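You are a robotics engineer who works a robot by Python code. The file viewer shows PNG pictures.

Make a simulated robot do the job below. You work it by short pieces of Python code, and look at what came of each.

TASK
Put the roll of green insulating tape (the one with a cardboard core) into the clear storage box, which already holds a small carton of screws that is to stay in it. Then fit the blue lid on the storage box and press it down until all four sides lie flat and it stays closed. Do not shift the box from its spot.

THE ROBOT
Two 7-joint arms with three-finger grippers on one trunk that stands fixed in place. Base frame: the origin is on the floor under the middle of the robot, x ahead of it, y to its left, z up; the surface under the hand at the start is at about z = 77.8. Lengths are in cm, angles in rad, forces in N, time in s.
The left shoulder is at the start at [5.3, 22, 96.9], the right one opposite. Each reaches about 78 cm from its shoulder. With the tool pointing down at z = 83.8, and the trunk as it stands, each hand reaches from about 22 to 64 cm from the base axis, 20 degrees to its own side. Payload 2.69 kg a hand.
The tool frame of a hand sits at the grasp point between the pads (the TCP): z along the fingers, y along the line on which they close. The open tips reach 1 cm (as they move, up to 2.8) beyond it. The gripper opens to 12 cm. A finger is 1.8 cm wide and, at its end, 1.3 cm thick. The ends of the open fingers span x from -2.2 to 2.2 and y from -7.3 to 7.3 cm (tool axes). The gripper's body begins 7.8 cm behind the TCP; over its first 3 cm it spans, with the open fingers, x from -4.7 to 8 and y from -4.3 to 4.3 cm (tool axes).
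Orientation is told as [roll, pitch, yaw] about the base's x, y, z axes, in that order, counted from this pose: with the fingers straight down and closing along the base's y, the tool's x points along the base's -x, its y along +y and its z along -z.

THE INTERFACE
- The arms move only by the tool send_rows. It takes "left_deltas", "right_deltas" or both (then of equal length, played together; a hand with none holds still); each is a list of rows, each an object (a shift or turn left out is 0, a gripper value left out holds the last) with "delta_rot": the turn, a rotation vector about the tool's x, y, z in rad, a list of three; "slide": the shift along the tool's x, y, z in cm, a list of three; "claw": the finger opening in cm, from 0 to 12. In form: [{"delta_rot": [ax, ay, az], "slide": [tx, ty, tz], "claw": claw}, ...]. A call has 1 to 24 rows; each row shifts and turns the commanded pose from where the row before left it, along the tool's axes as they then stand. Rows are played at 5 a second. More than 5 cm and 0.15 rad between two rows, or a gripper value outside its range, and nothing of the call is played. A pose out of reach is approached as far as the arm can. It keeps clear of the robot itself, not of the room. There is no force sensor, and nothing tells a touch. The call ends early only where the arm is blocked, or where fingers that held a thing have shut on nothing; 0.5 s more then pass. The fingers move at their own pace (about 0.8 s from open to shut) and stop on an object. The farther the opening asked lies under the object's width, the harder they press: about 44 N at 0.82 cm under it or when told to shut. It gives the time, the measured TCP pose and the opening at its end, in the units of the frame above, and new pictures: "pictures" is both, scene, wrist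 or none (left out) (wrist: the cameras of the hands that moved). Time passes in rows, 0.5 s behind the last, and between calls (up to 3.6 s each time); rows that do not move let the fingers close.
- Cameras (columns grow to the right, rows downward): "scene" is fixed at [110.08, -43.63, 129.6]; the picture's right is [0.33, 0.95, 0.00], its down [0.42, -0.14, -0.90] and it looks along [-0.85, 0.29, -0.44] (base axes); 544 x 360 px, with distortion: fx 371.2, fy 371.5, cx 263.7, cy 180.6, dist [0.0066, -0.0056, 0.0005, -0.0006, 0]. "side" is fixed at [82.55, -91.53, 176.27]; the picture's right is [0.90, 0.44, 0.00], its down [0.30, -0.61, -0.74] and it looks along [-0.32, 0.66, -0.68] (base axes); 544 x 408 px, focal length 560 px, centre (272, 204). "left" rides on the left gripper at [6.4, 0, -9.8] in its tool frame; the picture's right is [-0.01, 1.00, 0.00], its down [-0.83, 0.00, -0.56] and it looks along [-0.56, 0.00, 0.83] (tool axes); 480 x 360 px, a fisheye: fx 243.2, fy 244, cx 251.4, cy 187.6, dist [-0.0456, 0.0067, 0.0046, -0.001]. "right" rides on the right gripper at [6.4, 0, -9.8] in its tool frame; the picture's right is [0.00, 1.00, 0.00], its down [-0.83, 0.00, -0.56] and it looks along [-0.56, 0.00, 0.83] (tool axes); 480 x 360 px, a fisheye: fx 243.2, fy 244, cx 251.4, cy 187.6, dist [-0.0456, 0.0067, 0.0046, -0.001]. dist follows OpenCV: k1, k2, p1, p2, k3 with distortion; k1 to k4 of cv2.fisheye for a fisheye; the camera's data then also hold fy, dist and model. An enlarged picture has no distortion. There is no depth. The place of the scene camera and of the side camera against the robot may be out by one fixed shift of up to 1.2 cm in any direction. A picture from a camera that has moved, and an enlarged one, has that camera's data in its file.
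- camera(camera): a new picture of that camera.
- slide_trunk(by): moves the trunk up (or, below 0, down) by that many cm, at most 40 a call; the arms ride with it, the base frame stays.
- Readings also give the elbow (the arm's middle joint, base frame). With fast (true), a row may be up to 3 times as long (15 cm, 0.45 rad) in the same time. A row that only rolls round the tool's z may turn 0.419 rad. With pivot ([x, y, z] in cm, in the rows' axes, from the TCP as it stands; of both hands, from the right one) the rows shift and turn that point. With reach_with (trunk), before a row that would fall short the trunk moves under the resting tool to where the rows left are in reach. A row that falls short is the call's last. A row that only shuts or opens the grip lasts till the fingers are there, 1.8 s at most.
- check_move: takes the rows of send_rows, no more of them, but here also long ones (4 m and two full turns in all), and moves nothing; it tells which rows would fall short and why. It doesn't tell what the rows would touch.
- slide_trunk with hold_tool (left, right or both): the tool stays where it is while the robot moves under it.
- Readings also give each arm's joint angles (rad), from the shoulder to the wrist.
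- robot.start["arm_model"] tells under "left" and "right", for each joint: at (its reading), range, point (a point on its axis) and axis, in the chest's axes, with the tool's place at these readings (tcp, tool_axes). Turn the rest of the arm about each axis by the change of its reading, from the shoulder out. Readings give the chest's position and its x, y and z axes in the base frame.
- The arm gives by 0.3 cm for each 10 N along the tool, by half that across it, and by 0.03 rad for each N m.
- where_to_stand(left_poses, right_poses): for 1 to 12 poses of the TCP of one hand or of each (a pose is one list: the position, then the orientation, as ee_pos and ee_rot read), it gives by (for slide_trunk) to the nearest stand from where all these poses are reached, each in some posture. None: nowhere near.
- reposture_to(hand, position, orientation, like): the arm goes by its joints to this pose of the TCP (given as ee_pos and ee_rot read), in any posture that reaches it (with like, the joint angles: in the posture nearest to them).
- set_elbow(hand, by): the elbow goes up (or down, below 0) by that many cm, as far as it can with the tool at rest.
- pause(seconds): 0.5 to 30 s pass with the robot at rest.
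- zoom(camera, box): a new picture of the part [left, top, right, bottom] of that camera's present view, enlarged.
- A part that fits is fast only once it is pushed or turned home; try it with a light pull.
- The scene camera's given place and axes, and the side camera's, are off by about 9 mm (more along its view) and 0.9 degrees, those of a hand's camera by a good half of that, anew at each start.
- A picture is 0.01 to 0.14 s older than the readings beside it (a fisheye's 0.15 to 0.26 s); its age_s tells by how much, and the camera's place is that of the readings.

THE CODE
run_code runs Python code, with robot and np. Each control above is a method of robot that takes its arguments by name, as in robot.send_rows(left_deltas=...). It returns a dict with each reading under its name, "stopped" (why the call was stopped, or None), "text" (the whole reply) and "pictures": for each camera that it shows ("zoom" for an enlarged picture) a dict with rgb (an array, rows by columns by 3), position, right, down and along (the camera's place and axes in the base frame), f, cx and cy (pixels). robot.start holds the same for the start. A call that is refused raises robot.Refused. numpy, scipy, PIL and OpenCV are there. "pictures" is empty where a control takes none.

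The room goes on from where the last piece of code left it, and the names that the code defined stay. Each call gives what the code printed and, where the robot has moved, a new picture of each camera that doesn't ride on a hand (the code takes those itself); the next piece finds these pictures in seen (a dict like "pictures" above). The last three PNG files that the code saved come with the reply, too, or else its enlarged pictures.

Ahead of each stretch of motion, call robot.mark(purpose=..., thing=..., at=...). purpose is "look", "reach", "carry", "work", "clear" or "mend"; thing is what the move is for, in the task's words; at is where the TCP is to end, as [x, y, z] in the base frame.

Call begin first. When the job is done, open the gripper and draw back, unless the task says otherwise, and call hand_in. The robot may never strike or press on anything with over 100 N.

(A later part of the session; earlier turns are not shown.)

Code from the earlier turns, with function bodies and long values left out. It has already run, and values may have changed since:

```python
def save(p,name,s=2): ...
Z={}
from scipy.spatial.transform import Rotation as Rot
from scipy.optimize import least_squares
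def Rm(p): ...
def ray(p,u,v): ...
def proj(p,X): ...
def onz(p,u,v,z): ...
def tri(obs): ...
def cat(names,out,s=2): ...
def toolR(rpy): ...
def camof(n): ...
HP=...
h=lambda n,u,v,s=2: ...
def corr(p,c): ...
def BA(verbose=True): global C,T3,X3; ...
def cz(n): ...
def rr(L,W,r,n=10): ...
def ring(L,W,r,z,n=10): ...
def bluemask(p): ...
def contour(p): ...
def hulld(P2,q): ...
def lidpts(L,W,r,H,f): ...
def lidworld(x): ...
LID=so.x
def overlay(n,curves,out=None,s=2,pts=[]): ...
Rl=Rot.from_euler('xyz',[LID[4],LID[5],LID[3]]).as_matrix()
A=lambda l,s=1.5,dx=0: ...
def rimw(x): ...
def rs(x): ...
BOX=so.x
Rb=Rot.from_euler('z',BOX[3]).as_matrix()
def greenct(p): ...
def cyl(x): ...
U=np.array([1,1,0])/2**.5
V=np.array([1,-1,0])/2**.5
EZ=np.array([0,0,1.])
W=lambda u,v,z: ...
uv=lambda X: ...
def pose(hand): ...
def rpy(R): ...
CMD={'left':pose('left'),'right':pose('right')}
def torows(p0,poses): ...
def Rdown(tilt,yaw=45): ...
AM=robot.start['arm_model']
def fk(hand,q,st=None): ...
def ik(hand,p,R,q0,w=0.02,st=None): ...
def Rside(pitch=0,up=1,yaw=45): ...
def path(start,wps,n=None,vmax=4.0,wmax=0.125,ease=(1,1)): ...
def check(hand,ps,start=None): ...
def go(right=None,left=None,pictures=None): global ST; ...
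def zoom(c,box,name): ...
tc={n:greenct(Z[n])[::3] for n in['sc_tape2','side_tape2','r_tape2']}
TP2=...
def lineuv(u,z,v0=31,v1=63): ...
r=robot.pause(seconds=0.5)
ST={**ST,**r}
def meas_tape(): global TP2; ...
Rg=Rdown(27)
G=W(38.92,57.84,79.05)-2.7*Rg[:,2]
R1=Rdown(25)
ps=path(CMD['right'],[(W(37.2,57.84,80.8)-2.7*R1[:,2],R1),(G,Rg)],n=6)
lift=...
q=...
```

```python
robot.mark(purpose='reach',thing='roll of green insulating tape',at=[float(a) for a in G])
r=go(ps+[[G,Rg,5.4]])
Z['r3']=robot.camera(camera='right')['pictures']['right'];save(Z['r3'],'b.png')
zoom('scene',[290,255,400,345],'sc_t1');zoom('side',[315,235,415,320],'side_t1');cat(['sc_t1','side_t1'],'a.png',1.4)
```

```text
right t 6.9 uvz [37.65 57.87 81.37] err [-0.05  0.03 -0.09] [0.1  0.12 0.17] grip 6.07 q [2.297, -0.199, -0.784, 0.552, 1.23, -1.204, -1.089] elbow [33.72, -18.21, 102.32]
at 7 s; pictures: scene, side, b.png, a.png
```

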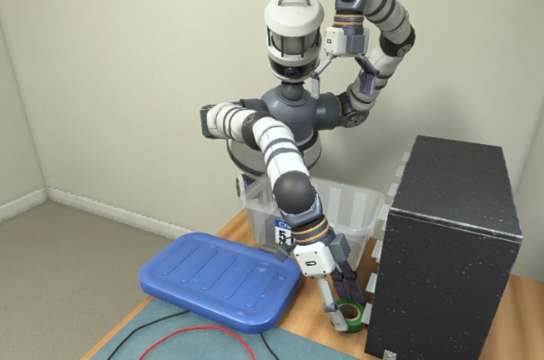

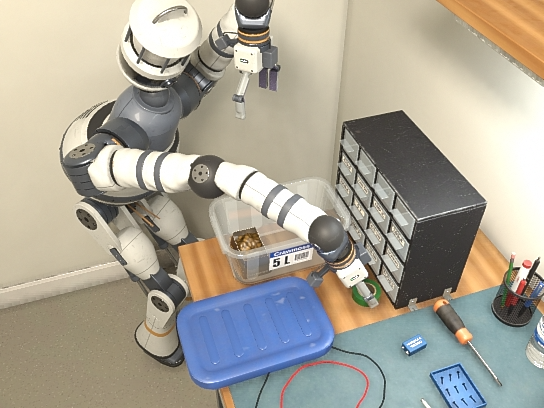

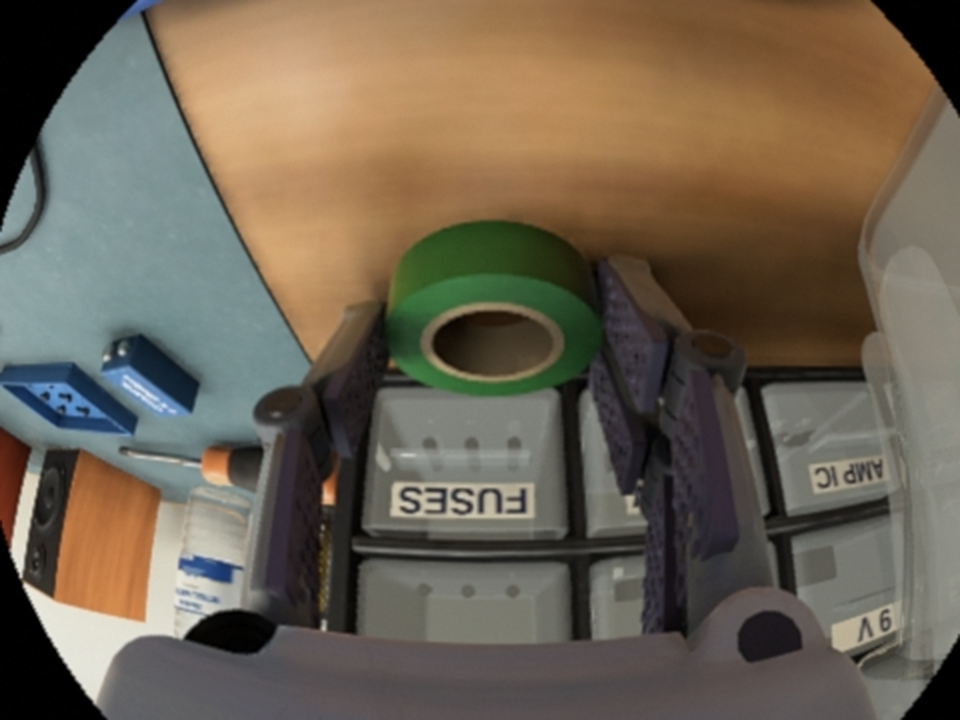

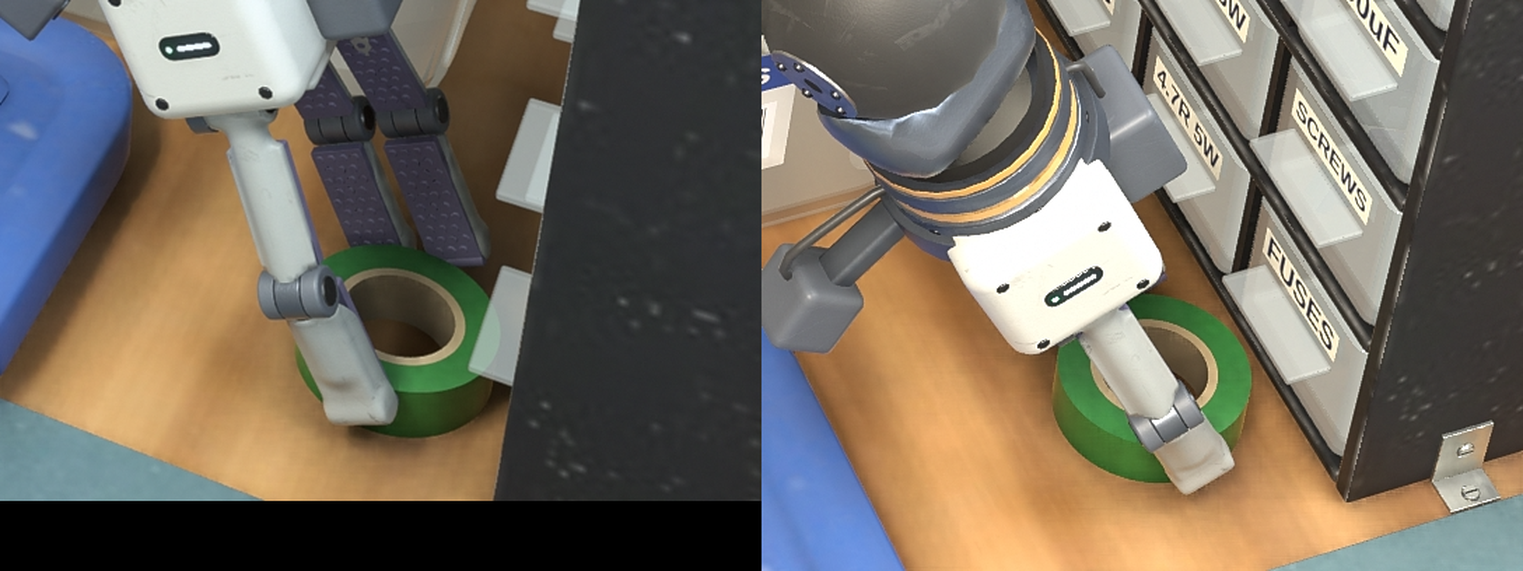

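```python
for n,u,v,k in[('sc_box',378,505,'cartC'),('side_box',489,672,'cartC'),('side_box',316,717,'cartD')]:
    o,d=ray(cz(n),u/2,v/2);t=(X3[k][:2]-o[:2])@d[:2]/(d[:2]@d[:2]);print(o+t*d,X3[k])
Rp=Rdown(27,57);GP=W(30.8,39.6,79.55)-2.7*Rp[:,2];print(uv(GP))
carry=path((G,Rg),[(G-2.2*U+1.0*EZ,Rg),(G-6*U+8*EZ,Rg),(W(29.6,55,96.6),Rdown(27,50)),(W(29.2,47.5,97.8),Rdown(27,55)),(W(29.4,40.8,94),Rp),(GP+3*EZ,Rp),(GP,Rp)],n=19)
check('right',carry)
q=np.array(ST['right_joint angles'])
LP=[HP['L0'][0]+HP['L0'][1]@np.array(a) for a in[(0,-7.3,1),(0,-8.2,-4.2),(0,-4.3,-8),(0,-4.3,-13),(8,-2,-10)]]
def segd(X,a,b):
    t=np.clip((X-a)@(b-a)/((b-a)@(b-a)),0,1);return np.linalg.norm(X-a-t*(b-a))
for p_ in carry:
    q,e=ik('right',p_[0],p_[1],q);J=fk('right',q)[2];print(uv(p_[0]+2.7*p_[1][:,2]),q,round(e,2),J[3],round(min(segd(X,J[3],J[5]) for X in LP),1))
```

```text
[ 46.36 -16.75  77.84] [ 46.24 -17.05  83.5 ]
[ 46.93 -16.71  77.91] [ 46.24 -17.05  83.5 ]
[ 42.14 -21.01  77.5 ] [ 42.45 -20.83  83.76]
[29.6  39.85 81.96]
19 rows; max step 3.2 0.038
every row is in reach
[38.29 57.84 79.26] [ 2.34 -0.22 -0.78  0.64  1.24 -1.19 -1.13] 0.0 [ 33.42 -17.55 103.4 ] 12.7
[36.66 57.84 80.09] [ 2.41 -0.25 -0.76  0.79  1.26 -1.19 -1.22] 0.0 [ 32.76 -16.73 105.3 ] 11.3
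[35.01 58.01 82.12] [ 2.48 -0.26 -0.76  0.88  1.25 -1.22 -1.27] 0.0 [ 32.09 -16.57 107.16] 10.7
[33.72 58.16 84.77] [ 2.54 -0.25 -0.77  0.91  1.24 -1.26 -1.28] 0.0 [ 31.44 -16.73 108.79] 10.9
[32.82 57.74 87.39] [ 2.6  -0.26 -0.78  0.94  1.23 -1.31 -1.29] 0.0 [ 30.64 -16.54 110.34] 10.8
[32.12 56.89 90.3 ] [ 2.66 -0.26 -0.79  0.95  1.21 -1.37 -1.29] 0.0 [ 29.77 -16.41 111.81] 10.5
[31.42 55.85 93.02] [ 2.71 -0.26 -0.79  0.95  1.19 -1.43 -1.3 ] 0.0 [ 28.93 -16.42 113.11] 10.6
[30.65 54.52 94.36] [ 2.76 -0.29 -0.79  1.01  1.18 -1.46 -1.35] 0.0 [ 27.96 -15.79 114.24] 10.3
[30.34 51.97 94.98] [ 2.83 -0.35 -0.77  1.13  1.19 -1.47 -1.4 ] 0.0 [ 26.41 -13.94 115.38] 9.4
[30.39 48.79 95.34] [ 2.94 -0.39 -0.65  1.25  1.13 -1.42 -1.43] 0.0 [ 24.17 -12.56 117.07] 9.1
[30.41 45.98 95.23] [ 2.96 -0.39 -0.6   1.25  1.1  -1.43 -1.41] 1.58 [ 23.84 -12.44 117.32] 8.8
[30.46 43.01 94.01] [ 2.96 -0.39 -0.52  1.25  1.07 -1.41 -1.4 ] 3.51 [ 23.88 -12.28 117.21] 8.1
[30.56 40.85 92.21] [ 2.96 -0.39 -0.44  1.29  1.04 -1.35 -1.4 ] 4.77 [ 23.92 -12.09 117.08] 7.4
[30.66 40.22 90.17] [ 2.96 -0.39 -0.39  1.36  1.04 -1.27 -1.44] 4.89 [ 23.94 -11.96 117.  ] 7.0
[30.74 39.85 87.42] [ 2.96 -0.39 -0.32  1.46  1.06 -1.16 -1.5 ] 4.52 [ 23.95 -11.8  116.91] 6.8
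[30.79 39.64 84.4 ] [ 2.96 -0.39 -0.26  1.57  1.1  -1.03 -1.58] 3.69 [ 23.95 -11.64 116.82] 6.8
[30.8  39.6  81.67] [ 2.96 -0.39 -0.21  1.67  1.15 -0.92 -1.66] 2.6 [ 23.94 -11.51 116.76] 7.1
[30.8  39.6  80.08] [ 2.96 -0.39 -0.18  1.72  1.19 -0.86 -1.7 ] 1.85 [ 23.94 -11.44 116.73] 7.2
[30.8  39.6  79.55] [ 2.96 -0.39 -0.17  1.73  1.2  -0.84 -1.72] 1.59 [ 23.93 -11.41 116.71] 7.3
at 7 s; pictures: scene, side
```

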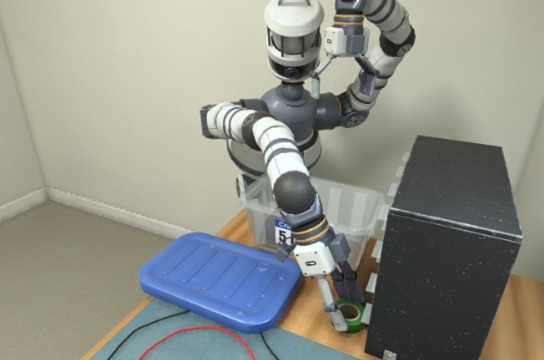

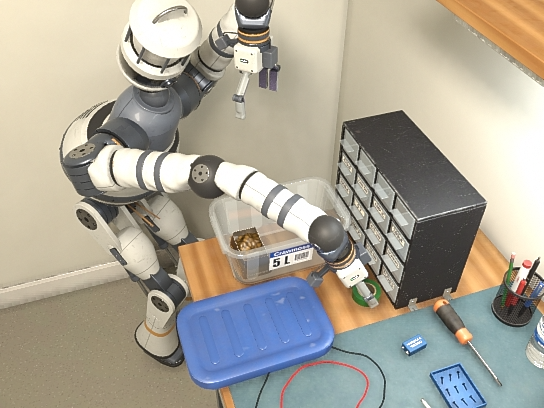

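```python
GP=W(30.8,39.8,79.45)-2.7*Rp[:,2]
carry=path((G,Rg),[(G-2.2*U+1.0*EZ,Rg),(G-6*U+8*EZ,Rg),(W(29.6,55,96.8),Rdown(27,50)),(W(29.2,47.5,98),Rdown(27,55)),(W(29.4,40.8,94),Rp),(GP+3*EZ,Rp),(GP,Rp)],n=19)
robot.mark(purpose='carry',thing='roll of green insulating tape',at=[float(a) for a in GP])
r=go(carry)
print(r['chest position'],r['left_ee_pos'])
Z['r4']=robot.camera(camera='right')['pictures']['right'];save(Z['r4'],'b.png')
zoom('scene',[235,165,400,290],'sc_t1');zoom('side',[200,165,365,295],'side_t1');cat(['sc_t1','side_t1'],'a.png',1.5)
```

```text
right t 9.5 uvz [36.49 57.62 80.84] err [ 6.89 17.56 -1.02] [  0.5    4.48 -13.6 ] grip 6.07 q [2.334, -0.087, -0.38, 0.496, 0.782, -1.189, -0.946] elbow [34.11, -20.5, 102.59]
STOPPED t: 9.5
left_ee_pos: [34.22, 0.91, 110.07]
left_ee_rot: [0.001, -0.002, -0.001]
left_grip_width: 12.01
left_joint angles: [2.957, 0.115, 1.508, 1.14, -0.723, -1.957, 1.169]
left_elbow: [23.21, 22.58, 120.02]
right_ee_pos: [66.54, -14.94, 80.84]
right_ee_rot: [0.072, -0.427, 0.726]
right_grip_width: 6.07
right_joint angles: [2.334, -0.087, -0.38, 0.496, 0.782, -1.189, -0.946]
right_elbow: [34.11, -20.5, 102.59]
right joints allow a turn about the tool's z of: [4.014, -2.094]
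trunk travel left (down, up): [-34.2, 9.6]
chest position: [3.44, -0.1, 97.75]
chest axes: [[0.8924, 0.0002, -0.4513], [0.0, 1.0, 0.0004], [0.4513, -0.0004, 0.8924]]
stopped in row 1 (right hand): the arm was blocked; the commanded pose is now the measured one
Traceback (most recent call last):
  File "code23", line 5, in <module>
    r=go(carry)
  File "code15", line 30, in go
    if r['stopped']:print('STOPPED',r['text']);raise RuntimeError(r['stopped'])
                                               ^^^^^^^^^^^^^^^^^^^^^^^^^^^^^^^^
RuntimeError: stopped in row 1 (right hand): the arm was blocked; the commanded pose is now the measured one
at 10 s; pictures: scene, side
```

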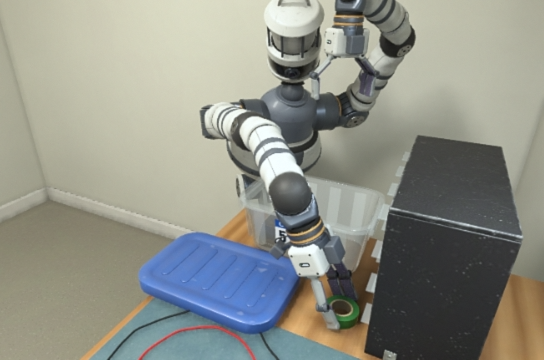

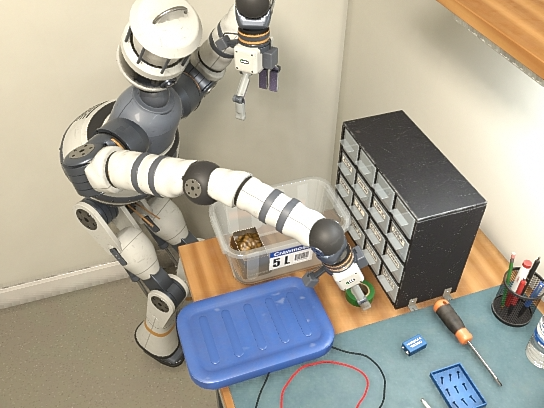

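```python
CMD['right']=pose('right')
p,R=CMD['right']
for a in[(2.2,3.03,2.7),(2.2,4.3,2.7),(.9,-3.03,2.7),(.9,-4.3,2.7),(-2.2,3,2.7)]:print(a,uv(p+R@np.array(a)))
Z['r4']=robot.camera(camera='right')['pictures']['right'];save(Z['r4'],'b.png')
zoom('scene',[290,255,400,345],'sc_t1');zoom('side',[315,235,415,320],'side_t1');cat(['sc_t1','side_t1'],'a.png',1.4)
zoom('side',[165,150,425,400],'side2');overlay('side2',[ring(*BOX[4:7],0)@Rb.T+BOX[:3],ring(*LID[6:9],LID[9])@Rl.T+LID[:3]])
```

```text
(2.2, 3.03, 2.7) [35.7  54.35 77.68]
(2.2, 4.3, 2.7) [35.74 53.08 77.76]
(0.9, -3.03, 2.7) [36.7  60.46 77.82]
(0.9, -4.3, 2.7) [36.67 61.73 77.73]
(-2.2, 3, 2.7) [39.7  54.61 79.5 ]
at 10 s; pictures: b.png, a.png, side2_o.png
```

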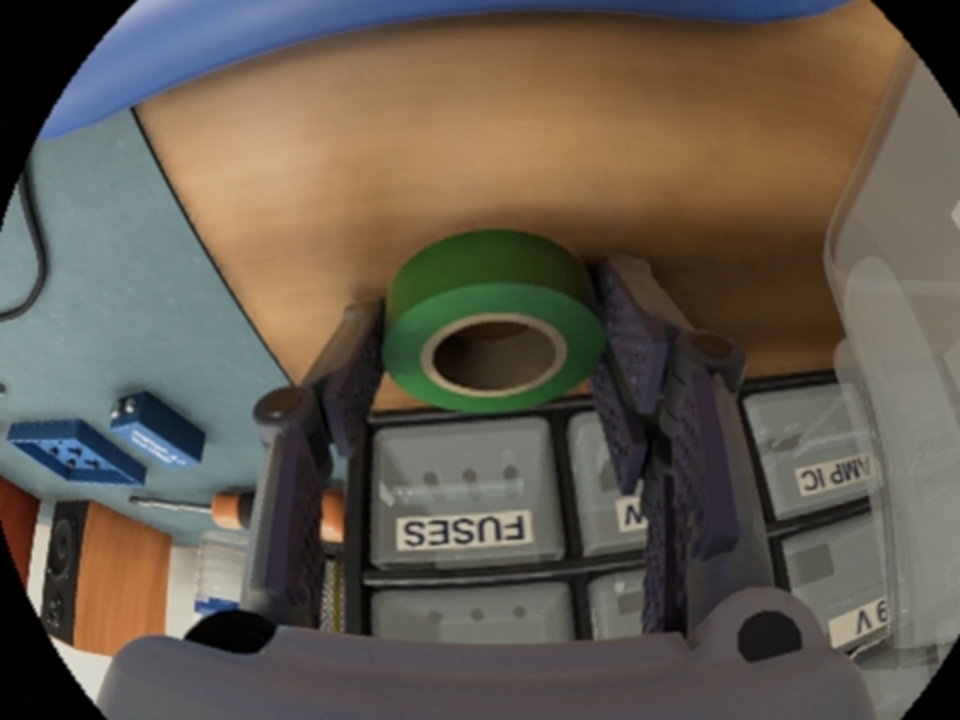

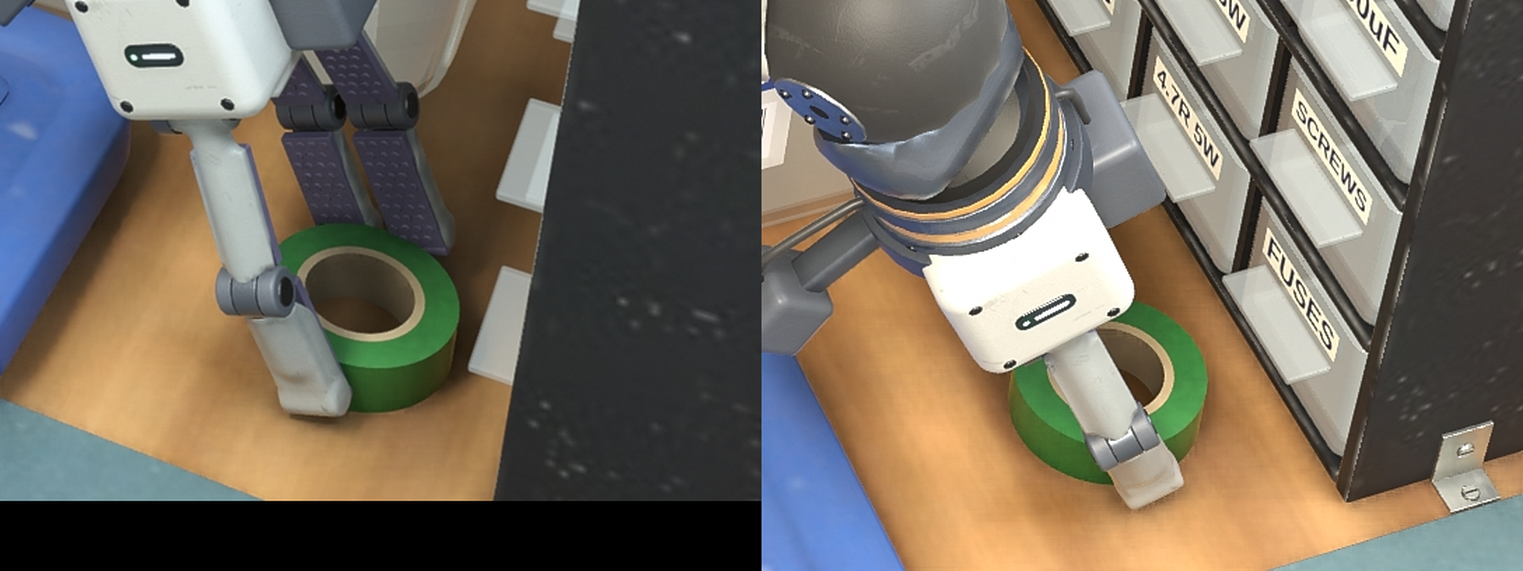

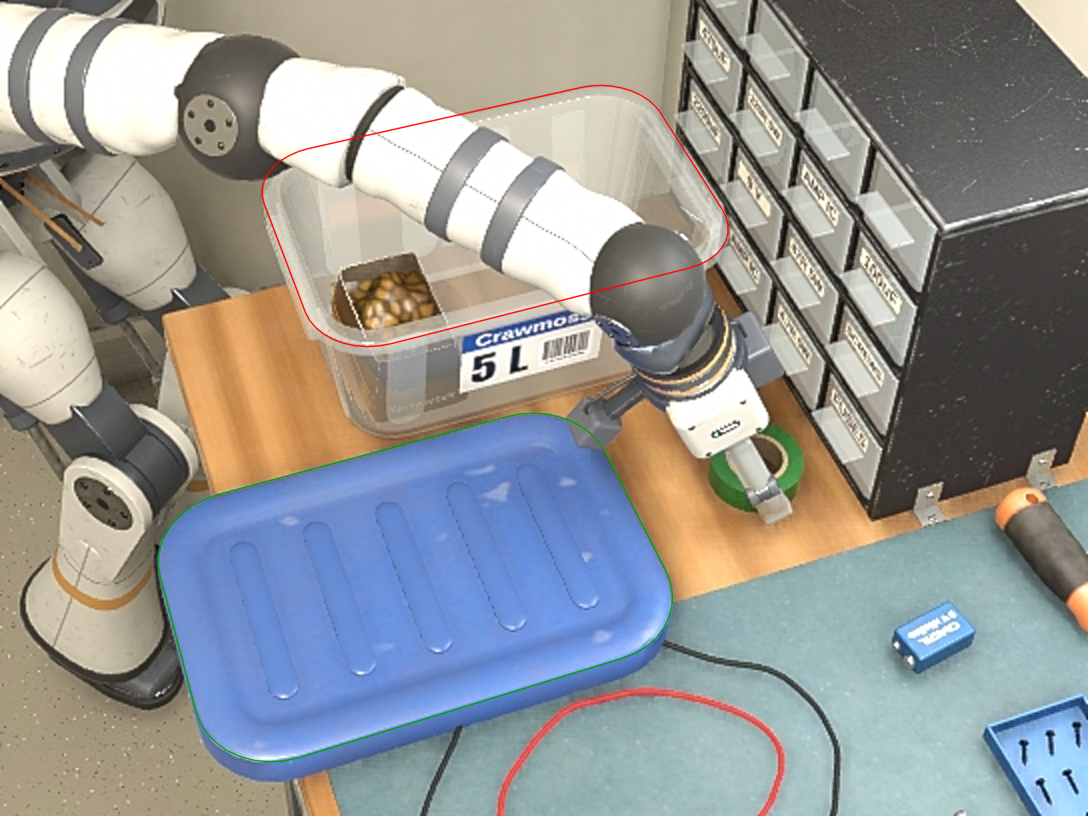

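```python
p0,Rh=CMD['right']
tgt=W(29.8,56.3,97.3)
lift=path(CMD['right'],[(p0-1.2*U+2.0*EZ,Rh),(p0-4.2*U+9*EZ,Rh),(tgt,Rh)],n=7)
check('right',lift)
robot.mark(purpose='carry',thing='roll of green insulating tape',at=[float(a) for a in GP])
r=go(lift)
Z['r5']=robot.camera(camera='right')['pictures']['right'];save(Z['r5'],'b.png')
zoom('right',[180,100,310,220],'r_tape3')
c=greenct(Z['r_tape3'])[::3]
def tw(x):return cyl([0,0,0,3.06,1.9])@Rot.from_rotvec(x[3]*U+x[4]*V).as_matrix().T+x[:3]
p,R=pose('right');ctr=proj(cz('scene'),p+2.7*R[:,2])[0];zoom('scene',[int(ctr[0]-45),int(ctr[1]-35),int(ctr[0]+45),int(ctr[1]+30)],'sc_tape3')
so=least_squares(lambda x:hulld(proj(cz('r_tape3'),tw(x)),c)+.5,[*(p+1.2*U-3*EZ),0,0],loss='soft_l1');print(uv(so.x[:3]-p),np.degrees(so.x[3:]))
overlay('sc_tape3',[tw(so.x)[:60],tw(so.x)[60:]],s=1.5)
```

```text
7 rows; max step 3.89 0.0
every row is in reach
right t 11.4 uvz [29.8  56.19 97.05] err [ 0.   -0.11 -0.25] [0.04 0.19 0.01] grip 6.07 q [2.777, -0.066, -0.368, 0.792, 0.707, -1.377, -0.991] elbow [28.43, -21.03, 114.33]
[ 1.02  0.   -3.18] [-1.21  2.61]
at 11 s; pictures: scene, side, b.png, sc_tape3_o.png
```

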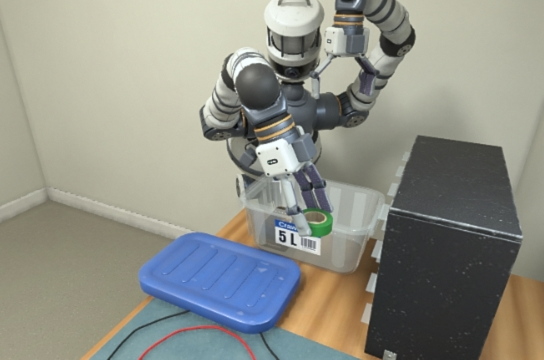

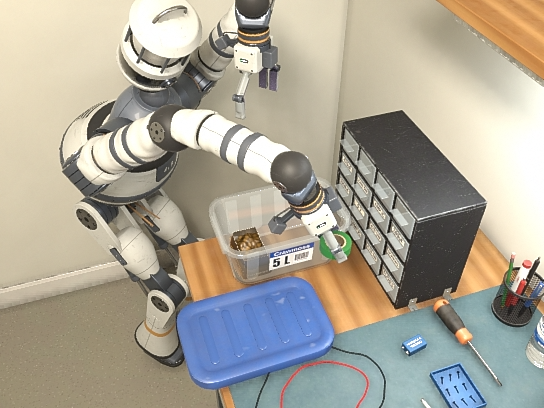

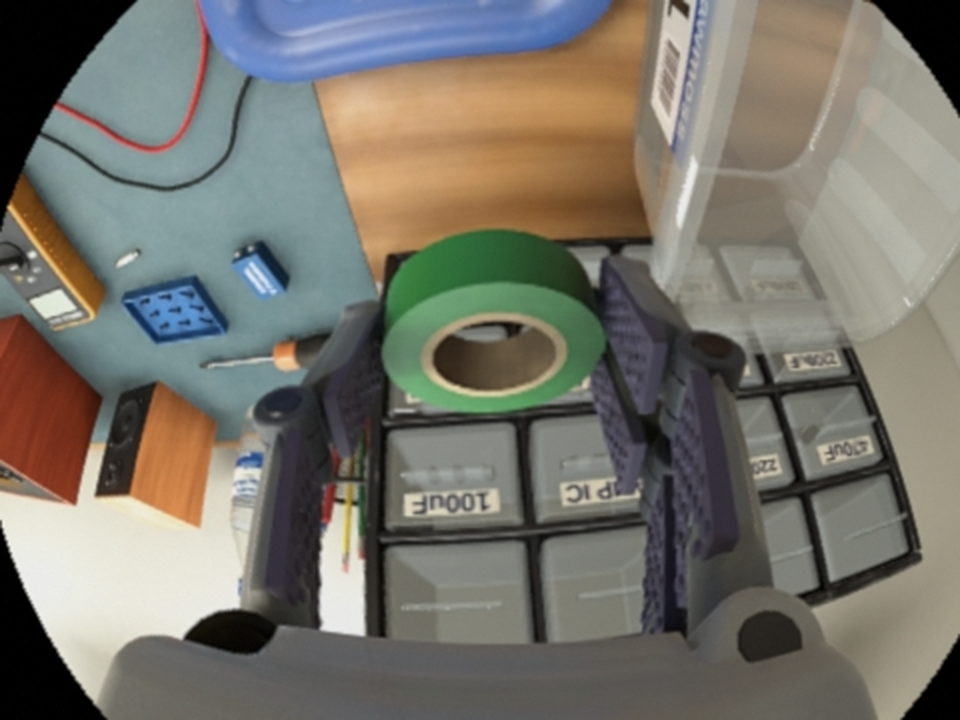

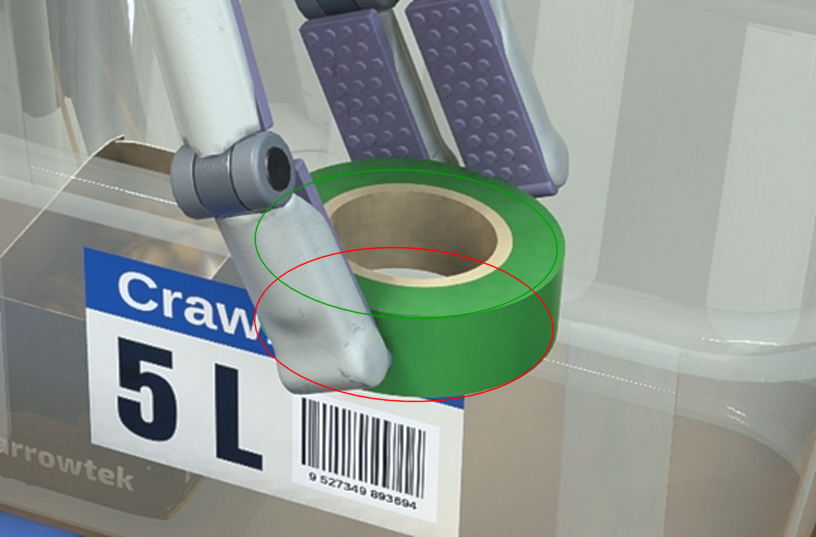

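```python
CMD['right']=pose('right');Rh=CMD['right'][1]
Rp=Rot.from_euler('z',9,degrees=True).as_matrix()@Rot.from_rotvec(-np.radians(1.5)*V).as_matrix()@Rh
GP=W(29.6,39.9,81.5)
for a in[(2.2,3.03,2.7),(.9,-4.3,2.7),(0,-4.3,-13),(8,-1.5,-9)]:print(a,uv(GP+Rp@np.array(a)))
Rmid=Rot.from_euler('z',4.5,degrees=True).as_matrix()@Rh
carry=path(CMD['right'],[(W(29.4,48,98),Rmid),(W(29.4,41,94),Rp),(GP+4*EZ,Rp),(GP,Rp)],n=12)
check('right',carry)
robot.mark(purpose='carry',thing='roll of green insulating tape',at=[float(a) for a in GP])
r=go(carry)
print(r['chest position'],r['left_ee_pos'])
Z['r6']=robot.camera(camera='right')['pictures']['right'];save(Z['r6'],'b.png')
zoom('scene',[235,165,400,290],'sc_t1');zoom('side',[200,165,365,295],'side_t1');cat(['sc_t1','side_t1'],'a.png',1.5)
```

```text
(2.2, 3.03, 2.7) [28.22 36.8  78.37]
(0.9, -4.3, 2.7) [30.33 43.94 78.38]
(0, -4.3, -13) [25.22 45.59 93.16]
(8, -1.5, -9) [19.05 43.1  86.56]
12 rows; max step 3.33 0.038
every row is in reach
right t 16.1 uvz [29.66 39.97 81.61] err [0.06 0.07 0.11] [ 0.04 -0.32 -0.08] grip 6.07 q [2.506, 0.576, 1.089, 1.733, -1.189, -0.906, 0.11] elbow [28.96, -35.8, 107.68]
[3.42, 0.06, 97.99] [34.26, 1.07, 110.1]
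at 16 s; pictures: scene, side, b.png, a.png
```

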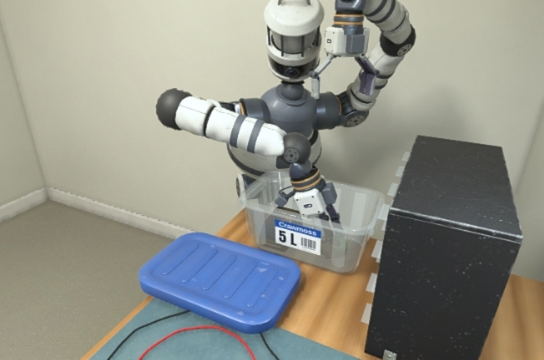

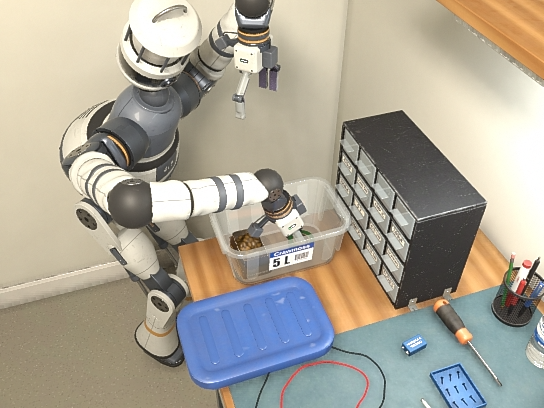

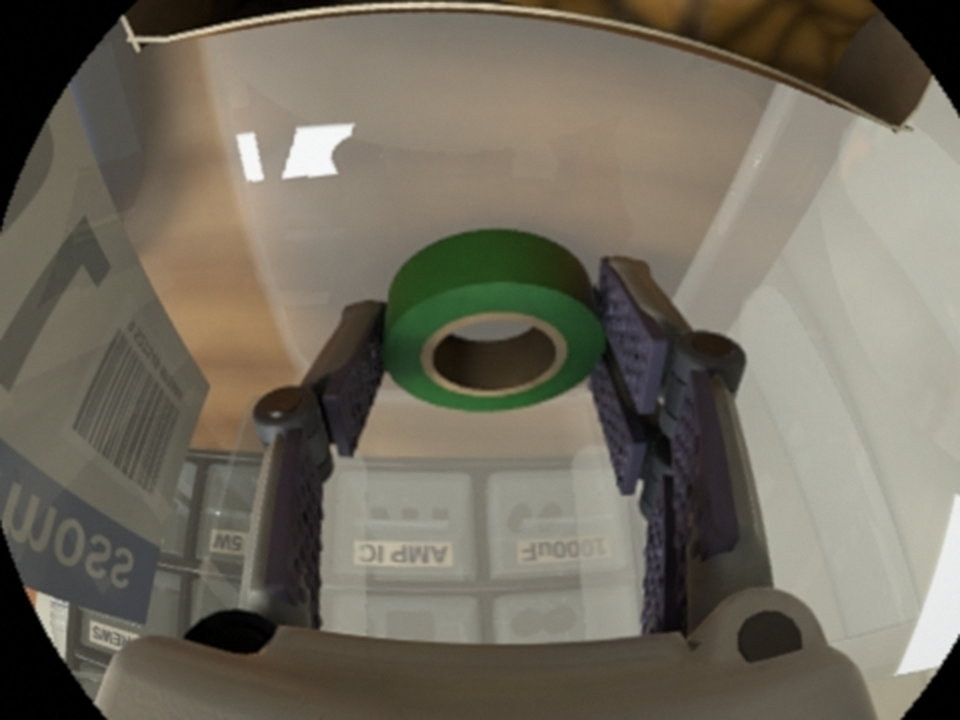

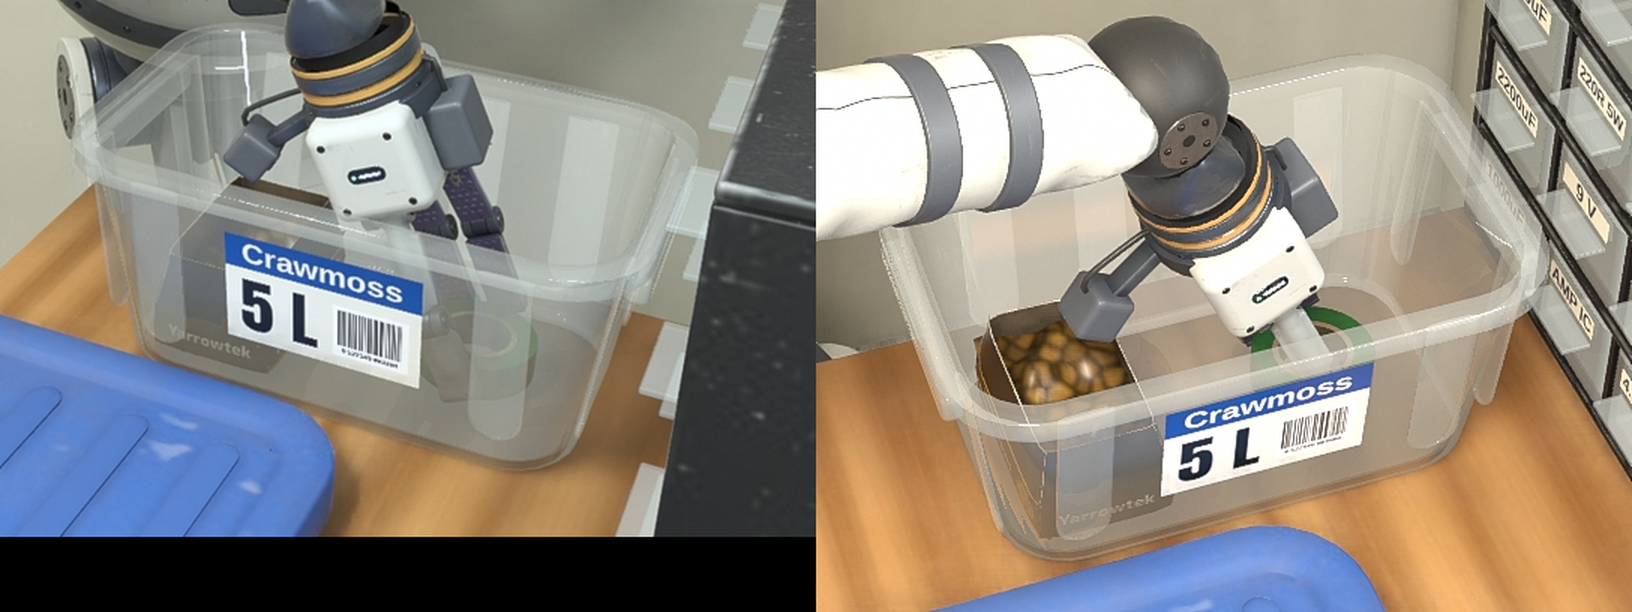

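```python
GP2=GP-0.28*EZ
robot.mark(purpose='carry',thing='roll of green insulating tape',at=[float(a) for a in GP2])
up=path((GP2,Rp),[(GP2+5*EZ,Rp),(W(28.3,40.6,93),Rp),(W(25.5,43,98),Rp)],n=7)
ps=[[GP2,Rp,None],[GP2,Rp,7.4]]+up
check('right',ps)
robot.mark(purpose='clear',thing='roll of green insulating tape',at=[float(a) for a in up[-1][0]])
r=go(ps)
Z['r7']=robot.camera(camera='right')['pictures']['right'];overlay('r7',[ring(*BOX[4:7],0,30)@Rb.T+BOX[:3]])
zoom('scene',[235,165,400,290],'sc_t1');zoom('side',[200,165,365,295],'side_t1')
for n in['sc_t1','side_t1']:overlay(n,[ring(*BOX[4:7],0)@Rb.T+BOX[:3]],pts=[X3[k] for k in['lab1','lab2','lab3','lab4','cartA','cartB']])
```

```text
9 rows; max step 3.94 0.0
every row is in reach
right t 18.5 uvz [25.6  42.86 98.12] err [ 0.1  -0.14  0.12] [-0.16 -0.3  -0.07] grip 7.37 q [2.745, 0.653, 1.258, 1.529, -0.939, -1.34, -0.066] elbow [24.75, -37.48, 112.49]
at 19 s; pictures: scene, side, r7_o.png, sc_t1_o.png, side_t1_o.png
```

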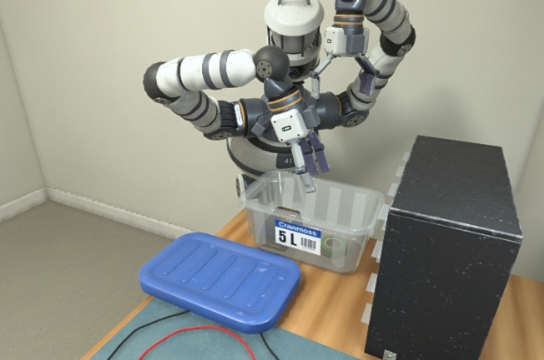

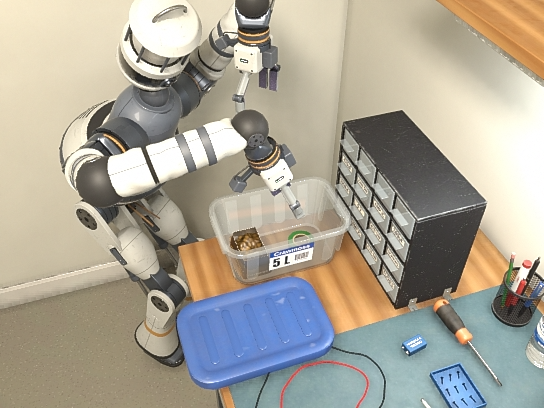

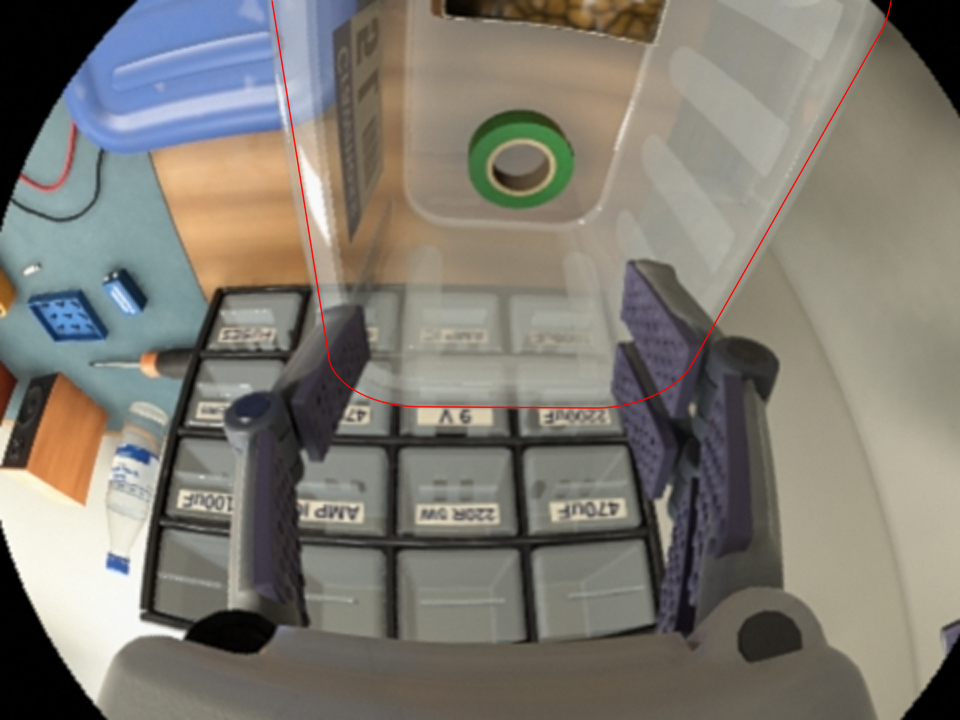

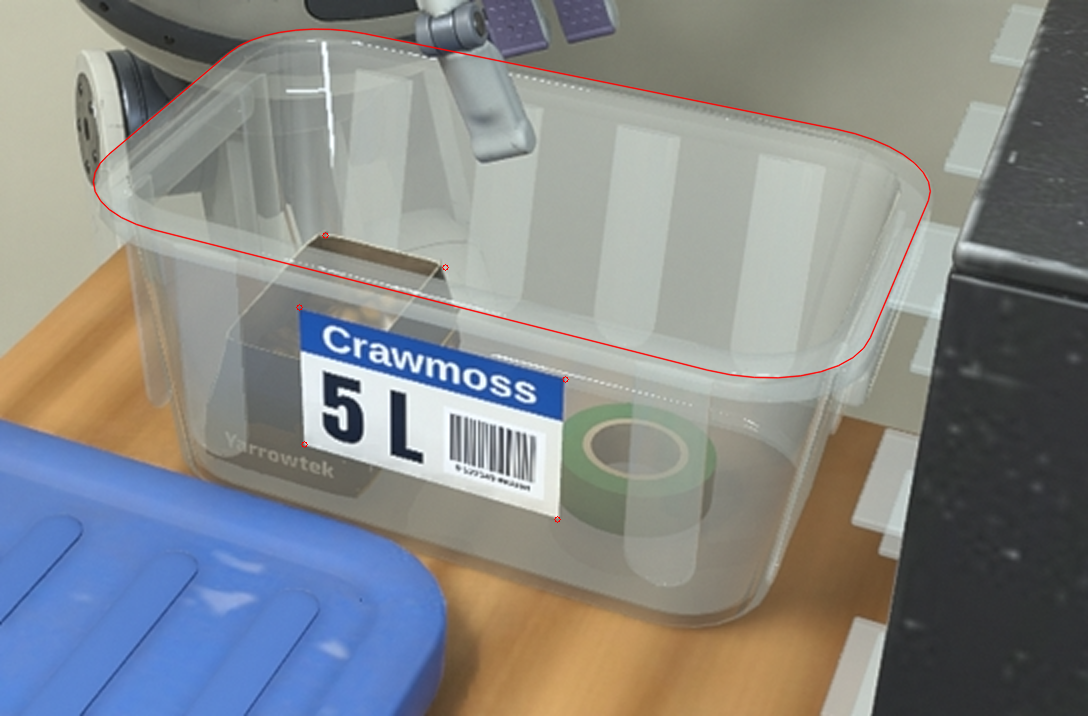

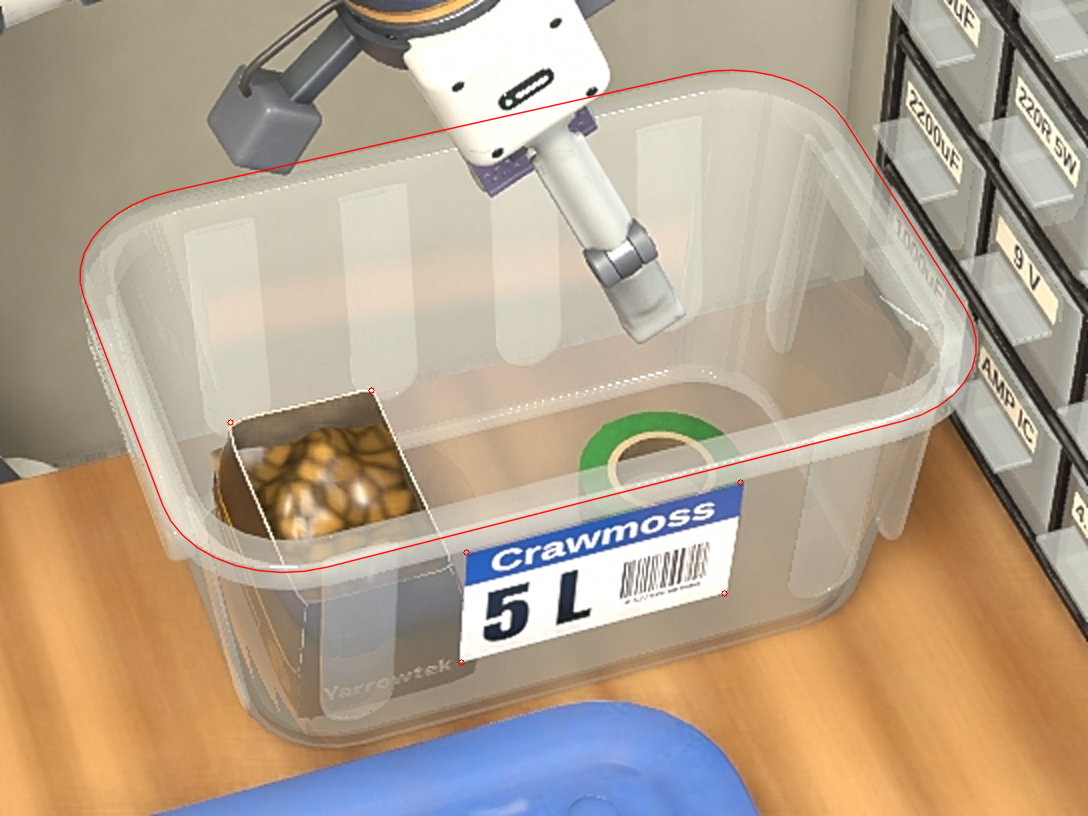

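```python
zoom('right',[120,0,380,225],'r_rim');overlay('r_rim',[ring(*BOX[4:7],0,30)@Rb.T+BOX[:3]],s=2)
def ik(hand,p,R,q0,st=None,it=150):
    rg=np.array(AM[hand]['range']);lo,hi=rg[:,0]+.01,rg[:,1]-.01;q=np.clip(q0,lo,hi)
    def f(q):
        a,B,_=fk(hand,q,st);return np.r_[a-p,30*Rot.from_matrix(B@R.T).as_rotvec()]
    for _ in range(it):
        e=f(q)
        if np.linalg.norm(e)<.01:break
        J=np.stack([(f(q+1e-5*d)-e)/1e-5 for d in np.eye(7)],1);free=np.ones(7,bool)
        for _ in range(3):
            Jf=J*free;dq=-Jf.T@np.linalg.solve(Jf@Jf.T+1.0*np.eye(6),e)
            bad=((q<=lo+1e-9)&(dq<0))|((q>=hi-1e-9)&(dq>0))
            if not bad.any():break
            free&=~bad
        q=np.clip(q+dq*min(1,.2/np.abs(dq).max()),lo,hi)
    return q,np.linalg.norm(f(q))
def gpts(w):
    e=1+np.sqrt(5.9**2-(w/2-1.7)**2)-4.04;P_=[]
    for x in(-2.2,2.2):P_+=[(x,w/2,e),(x,w/2+1.3,e),(x,w/2+2.1,e-5.1)]
    for x in(-1,1):P_+=[(x,-w/2,e),(x,-w/2-1.3,e),(x,-w/2-2.2,e-5.1)]
    P_+=[(x,y,z) for x in(-2.6,2.6) for y in(-4.3,4.3) for z in(-7.8,-13.5)]+[(x,y,z) for x in(-4.7,8.5) for y in(-1.6,1.6) for z in(-8.5,-13)]
    P_+=[(4.5*np.cos(a),4.5*np.sin(a),z) for a in np.arange(8)*np.pi/4 for z in(-18,-23)]
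    return np.array(P_)
def boxd(Q,lo,hi):return np.linalg.norm(np.maximum(0,np.maximum(np.array(lo)-Q,Q-np.array(hi))),axis=1).min()
OBS={'box':([10,30.5,77],[39.8,49.7,91.1]),'lid':([-1.9,49.2,77.8],[27.9,69.1,80.4]),'table':([3.1,30.3,0],[70,150,78]),'cab':([41.5,30.5,77],[58,63.2,104.8])}
def clear(ps,w,hand='right',joints=True):
    q=np.array(ST[hand+'_joint angles'])
    for p_ in ps:
        if p_[2] is not None:w=p_[2]
        X=gpts(w)@p_[1].T+p_[0];Q=np.c_[X@U,X@V,X[:,2]]
        if joints:q,e=ik(hand,p_[0],p_[1],q)
        print(uv(p_[0]),{k:round(float(boxd(Q,*o)),1) for k,o in OBS.items()},*((q,round(e,2)) if joints else ()))
RL=Rside(0,1,55);GL=W(-1.9+1.6,59.14+2.6,79.15)-2.83*RL[:,2];print(uv(GL))
PRE=GL-3.6*RL[:,2]
from scipy.spatial.transform import Slerp
def sl(Ra,Rb_,t):return Slerp([0,1],Rot.from_matrix([Ra,Rb_]))(t).as_matrix()
Rc=CMD['right'][1]
ps=path(CMD['right'],[(W(10,53,96),sl(Rc,RL,.45)),(W(-3.5,60.5,87.5),sl(Rc,RL,.85)),(PRE,RL)],n=19)
for p_ in ps[4:]:p_[2]=4.6
check('right',ps);clear(ps,7.4)
```

```text
[-3.09 62.23 79.15]
19 rows; max step 3.53 0.111
every row is in reach
[25.02 43.33 98.  ] {'box': 3.8, 'lid': 14.5, 'table': 16.9, 'cab': 13.9} [ 2.74  0.68  1.26  1.53 -0.93 -1.34 -0.08] 0.01
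[23.58 44.31 97.96] {'box': 3.5, 'lid': 14.2, 'table': 16.6, 'cab': 15.2} [ 2.73  0.76  1.26  1.55 -0.9  -1.33 -0.07] 0.0
[21.48 45.73 97.84] {'box': 3.0, 'lid': 13.7, 'table': 16.1, 'cab': 17.0} [ 2.72  0.86  1.26  1.57 -0.87 -1.33 -0.07] 0.0
[19.38 47.11 97.63] {'box': 2.8, 'lid': 13.2, 'table': 15.6, 'cab': 18.9} [ 2.71  0.96  1.26  1.59 -0.83 -1.32 -0.08] 0.0
[17.28 48.47 97.36] {'box': 2.4, 'lid': 12.9, 'table': 15.3, 'cab': 20.7} [ 2.69  1.06  1.26  1.59 -0.79 -1.32 -0.09] 0.0
[15.2  49.8  97.03] {'box': 2.4, 'lid': 12.4, 'table': 14.8, 'cab': 22.6} [ 2.68  1.15  1.26  1.59 -0.74 -1.33 -0.1 ] 0.0
[13.12 51.09 96.65] {'box': 2.7, 'lid': 11.9, 'table': 14.3, 'cab': 24.5} [ 2.66  1.23  1.26  1.57 -0.69 -1.33 -0.11] 0.0
[11.05 52.36 96.23] {'box': 3.2, 'lid': 11.4, 'table': 13.8, 'cab': 26.5} [ 2.64  1.31  1.26  1.55 -0.64 -1.34 -0.13] 0.0
[ 8.97 53.61 95.74] {'box': 3.6, 'lid': 10.8, 'table': 13.2, 'cab': 28.5} [ 2.61  1.38  1.25  1.52 -0.59 -1.36 -0.14] 0.0
[ 6.77 54.82 95.  ] {'box': 4.0, 'lid': 10.1, 'table': 12.5, 'cab': 30.7} [ 2.59  1.44  1.24  1.49 -0.53 -1.37 -0.16] 0.0
[ 4.53 56.01 93.98] {'box': 5.4, 'lid': 9.1, 'table': 11.5, 'cab': 32.9} [ 2.56  1.5   1.22  1.45 -0.46 -1.39 -0.19] 0.0
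[ 2.31 57.16 92.72] {'box': 7.2, 'lid': 7.9, 'table': 10.3, 'cab': 35.2} [ 2.52  1.55  1.19  1.4  -0.39 -1.4  -0.22] 0.0
[ 0.2  58.27 91.24] {'box': 9.1, 'lid': 6.5, 'table': 9.0, 'cab': 37.4} [ 2.48  1.59  1.15  1.34 -0.3  -1.42 -0.27] 0.0
[-1.72 59.35 89.56] {'box': 11.1, 'lid': 4.9, 'table': 7.9, 'cab': 39.4} [ 2.43  1.6   1.1   1.27 -0.2  -1.45 -0.32] 0.0
[-3.35 60.4  87.7 ] {'box': 13.1, 'lid': 3.2, 'table': 7.1, 'cab': 41.2} [ 2.37  1.6   1.03  1.19 -0.07 -1.47 -0.38] 0.0
[-4.71 61.37 85.23] {'box': 14.9, 'lid': 1.1, 'table': 6.2, 'cab': 42.7} [ 2.29  1.56  0.92  1.1   0.11 -1.51 -0.47] 0.01
[-5.85 62.21 82.  ] {'box': 16.5, 'lid': 1.0, 'table': 6.1, 'cab': 44.0} [ 2.14  1.48  0.8   0.98  0.37 -1.59 -0.59] 0.0
[-6.45 62.7  79.87] {'box': 17.4, 'lid': 1.6, 'table': 6.6, 'cab': 44.7} [ 2.    1.4   0.74  0.89  0.55 -1.67 -0.66] 0.01
[-6.63 62.86 79.15] {'box': 17.7, 'lid': 1.9, 'table': 6.8, 'cab': 45.0} [ 1.94  1.37  0.73  0.85  0.62 -1.7  -0.67] 0.0
at 19 s; pictures: scene, side, r_rim_o.png
```

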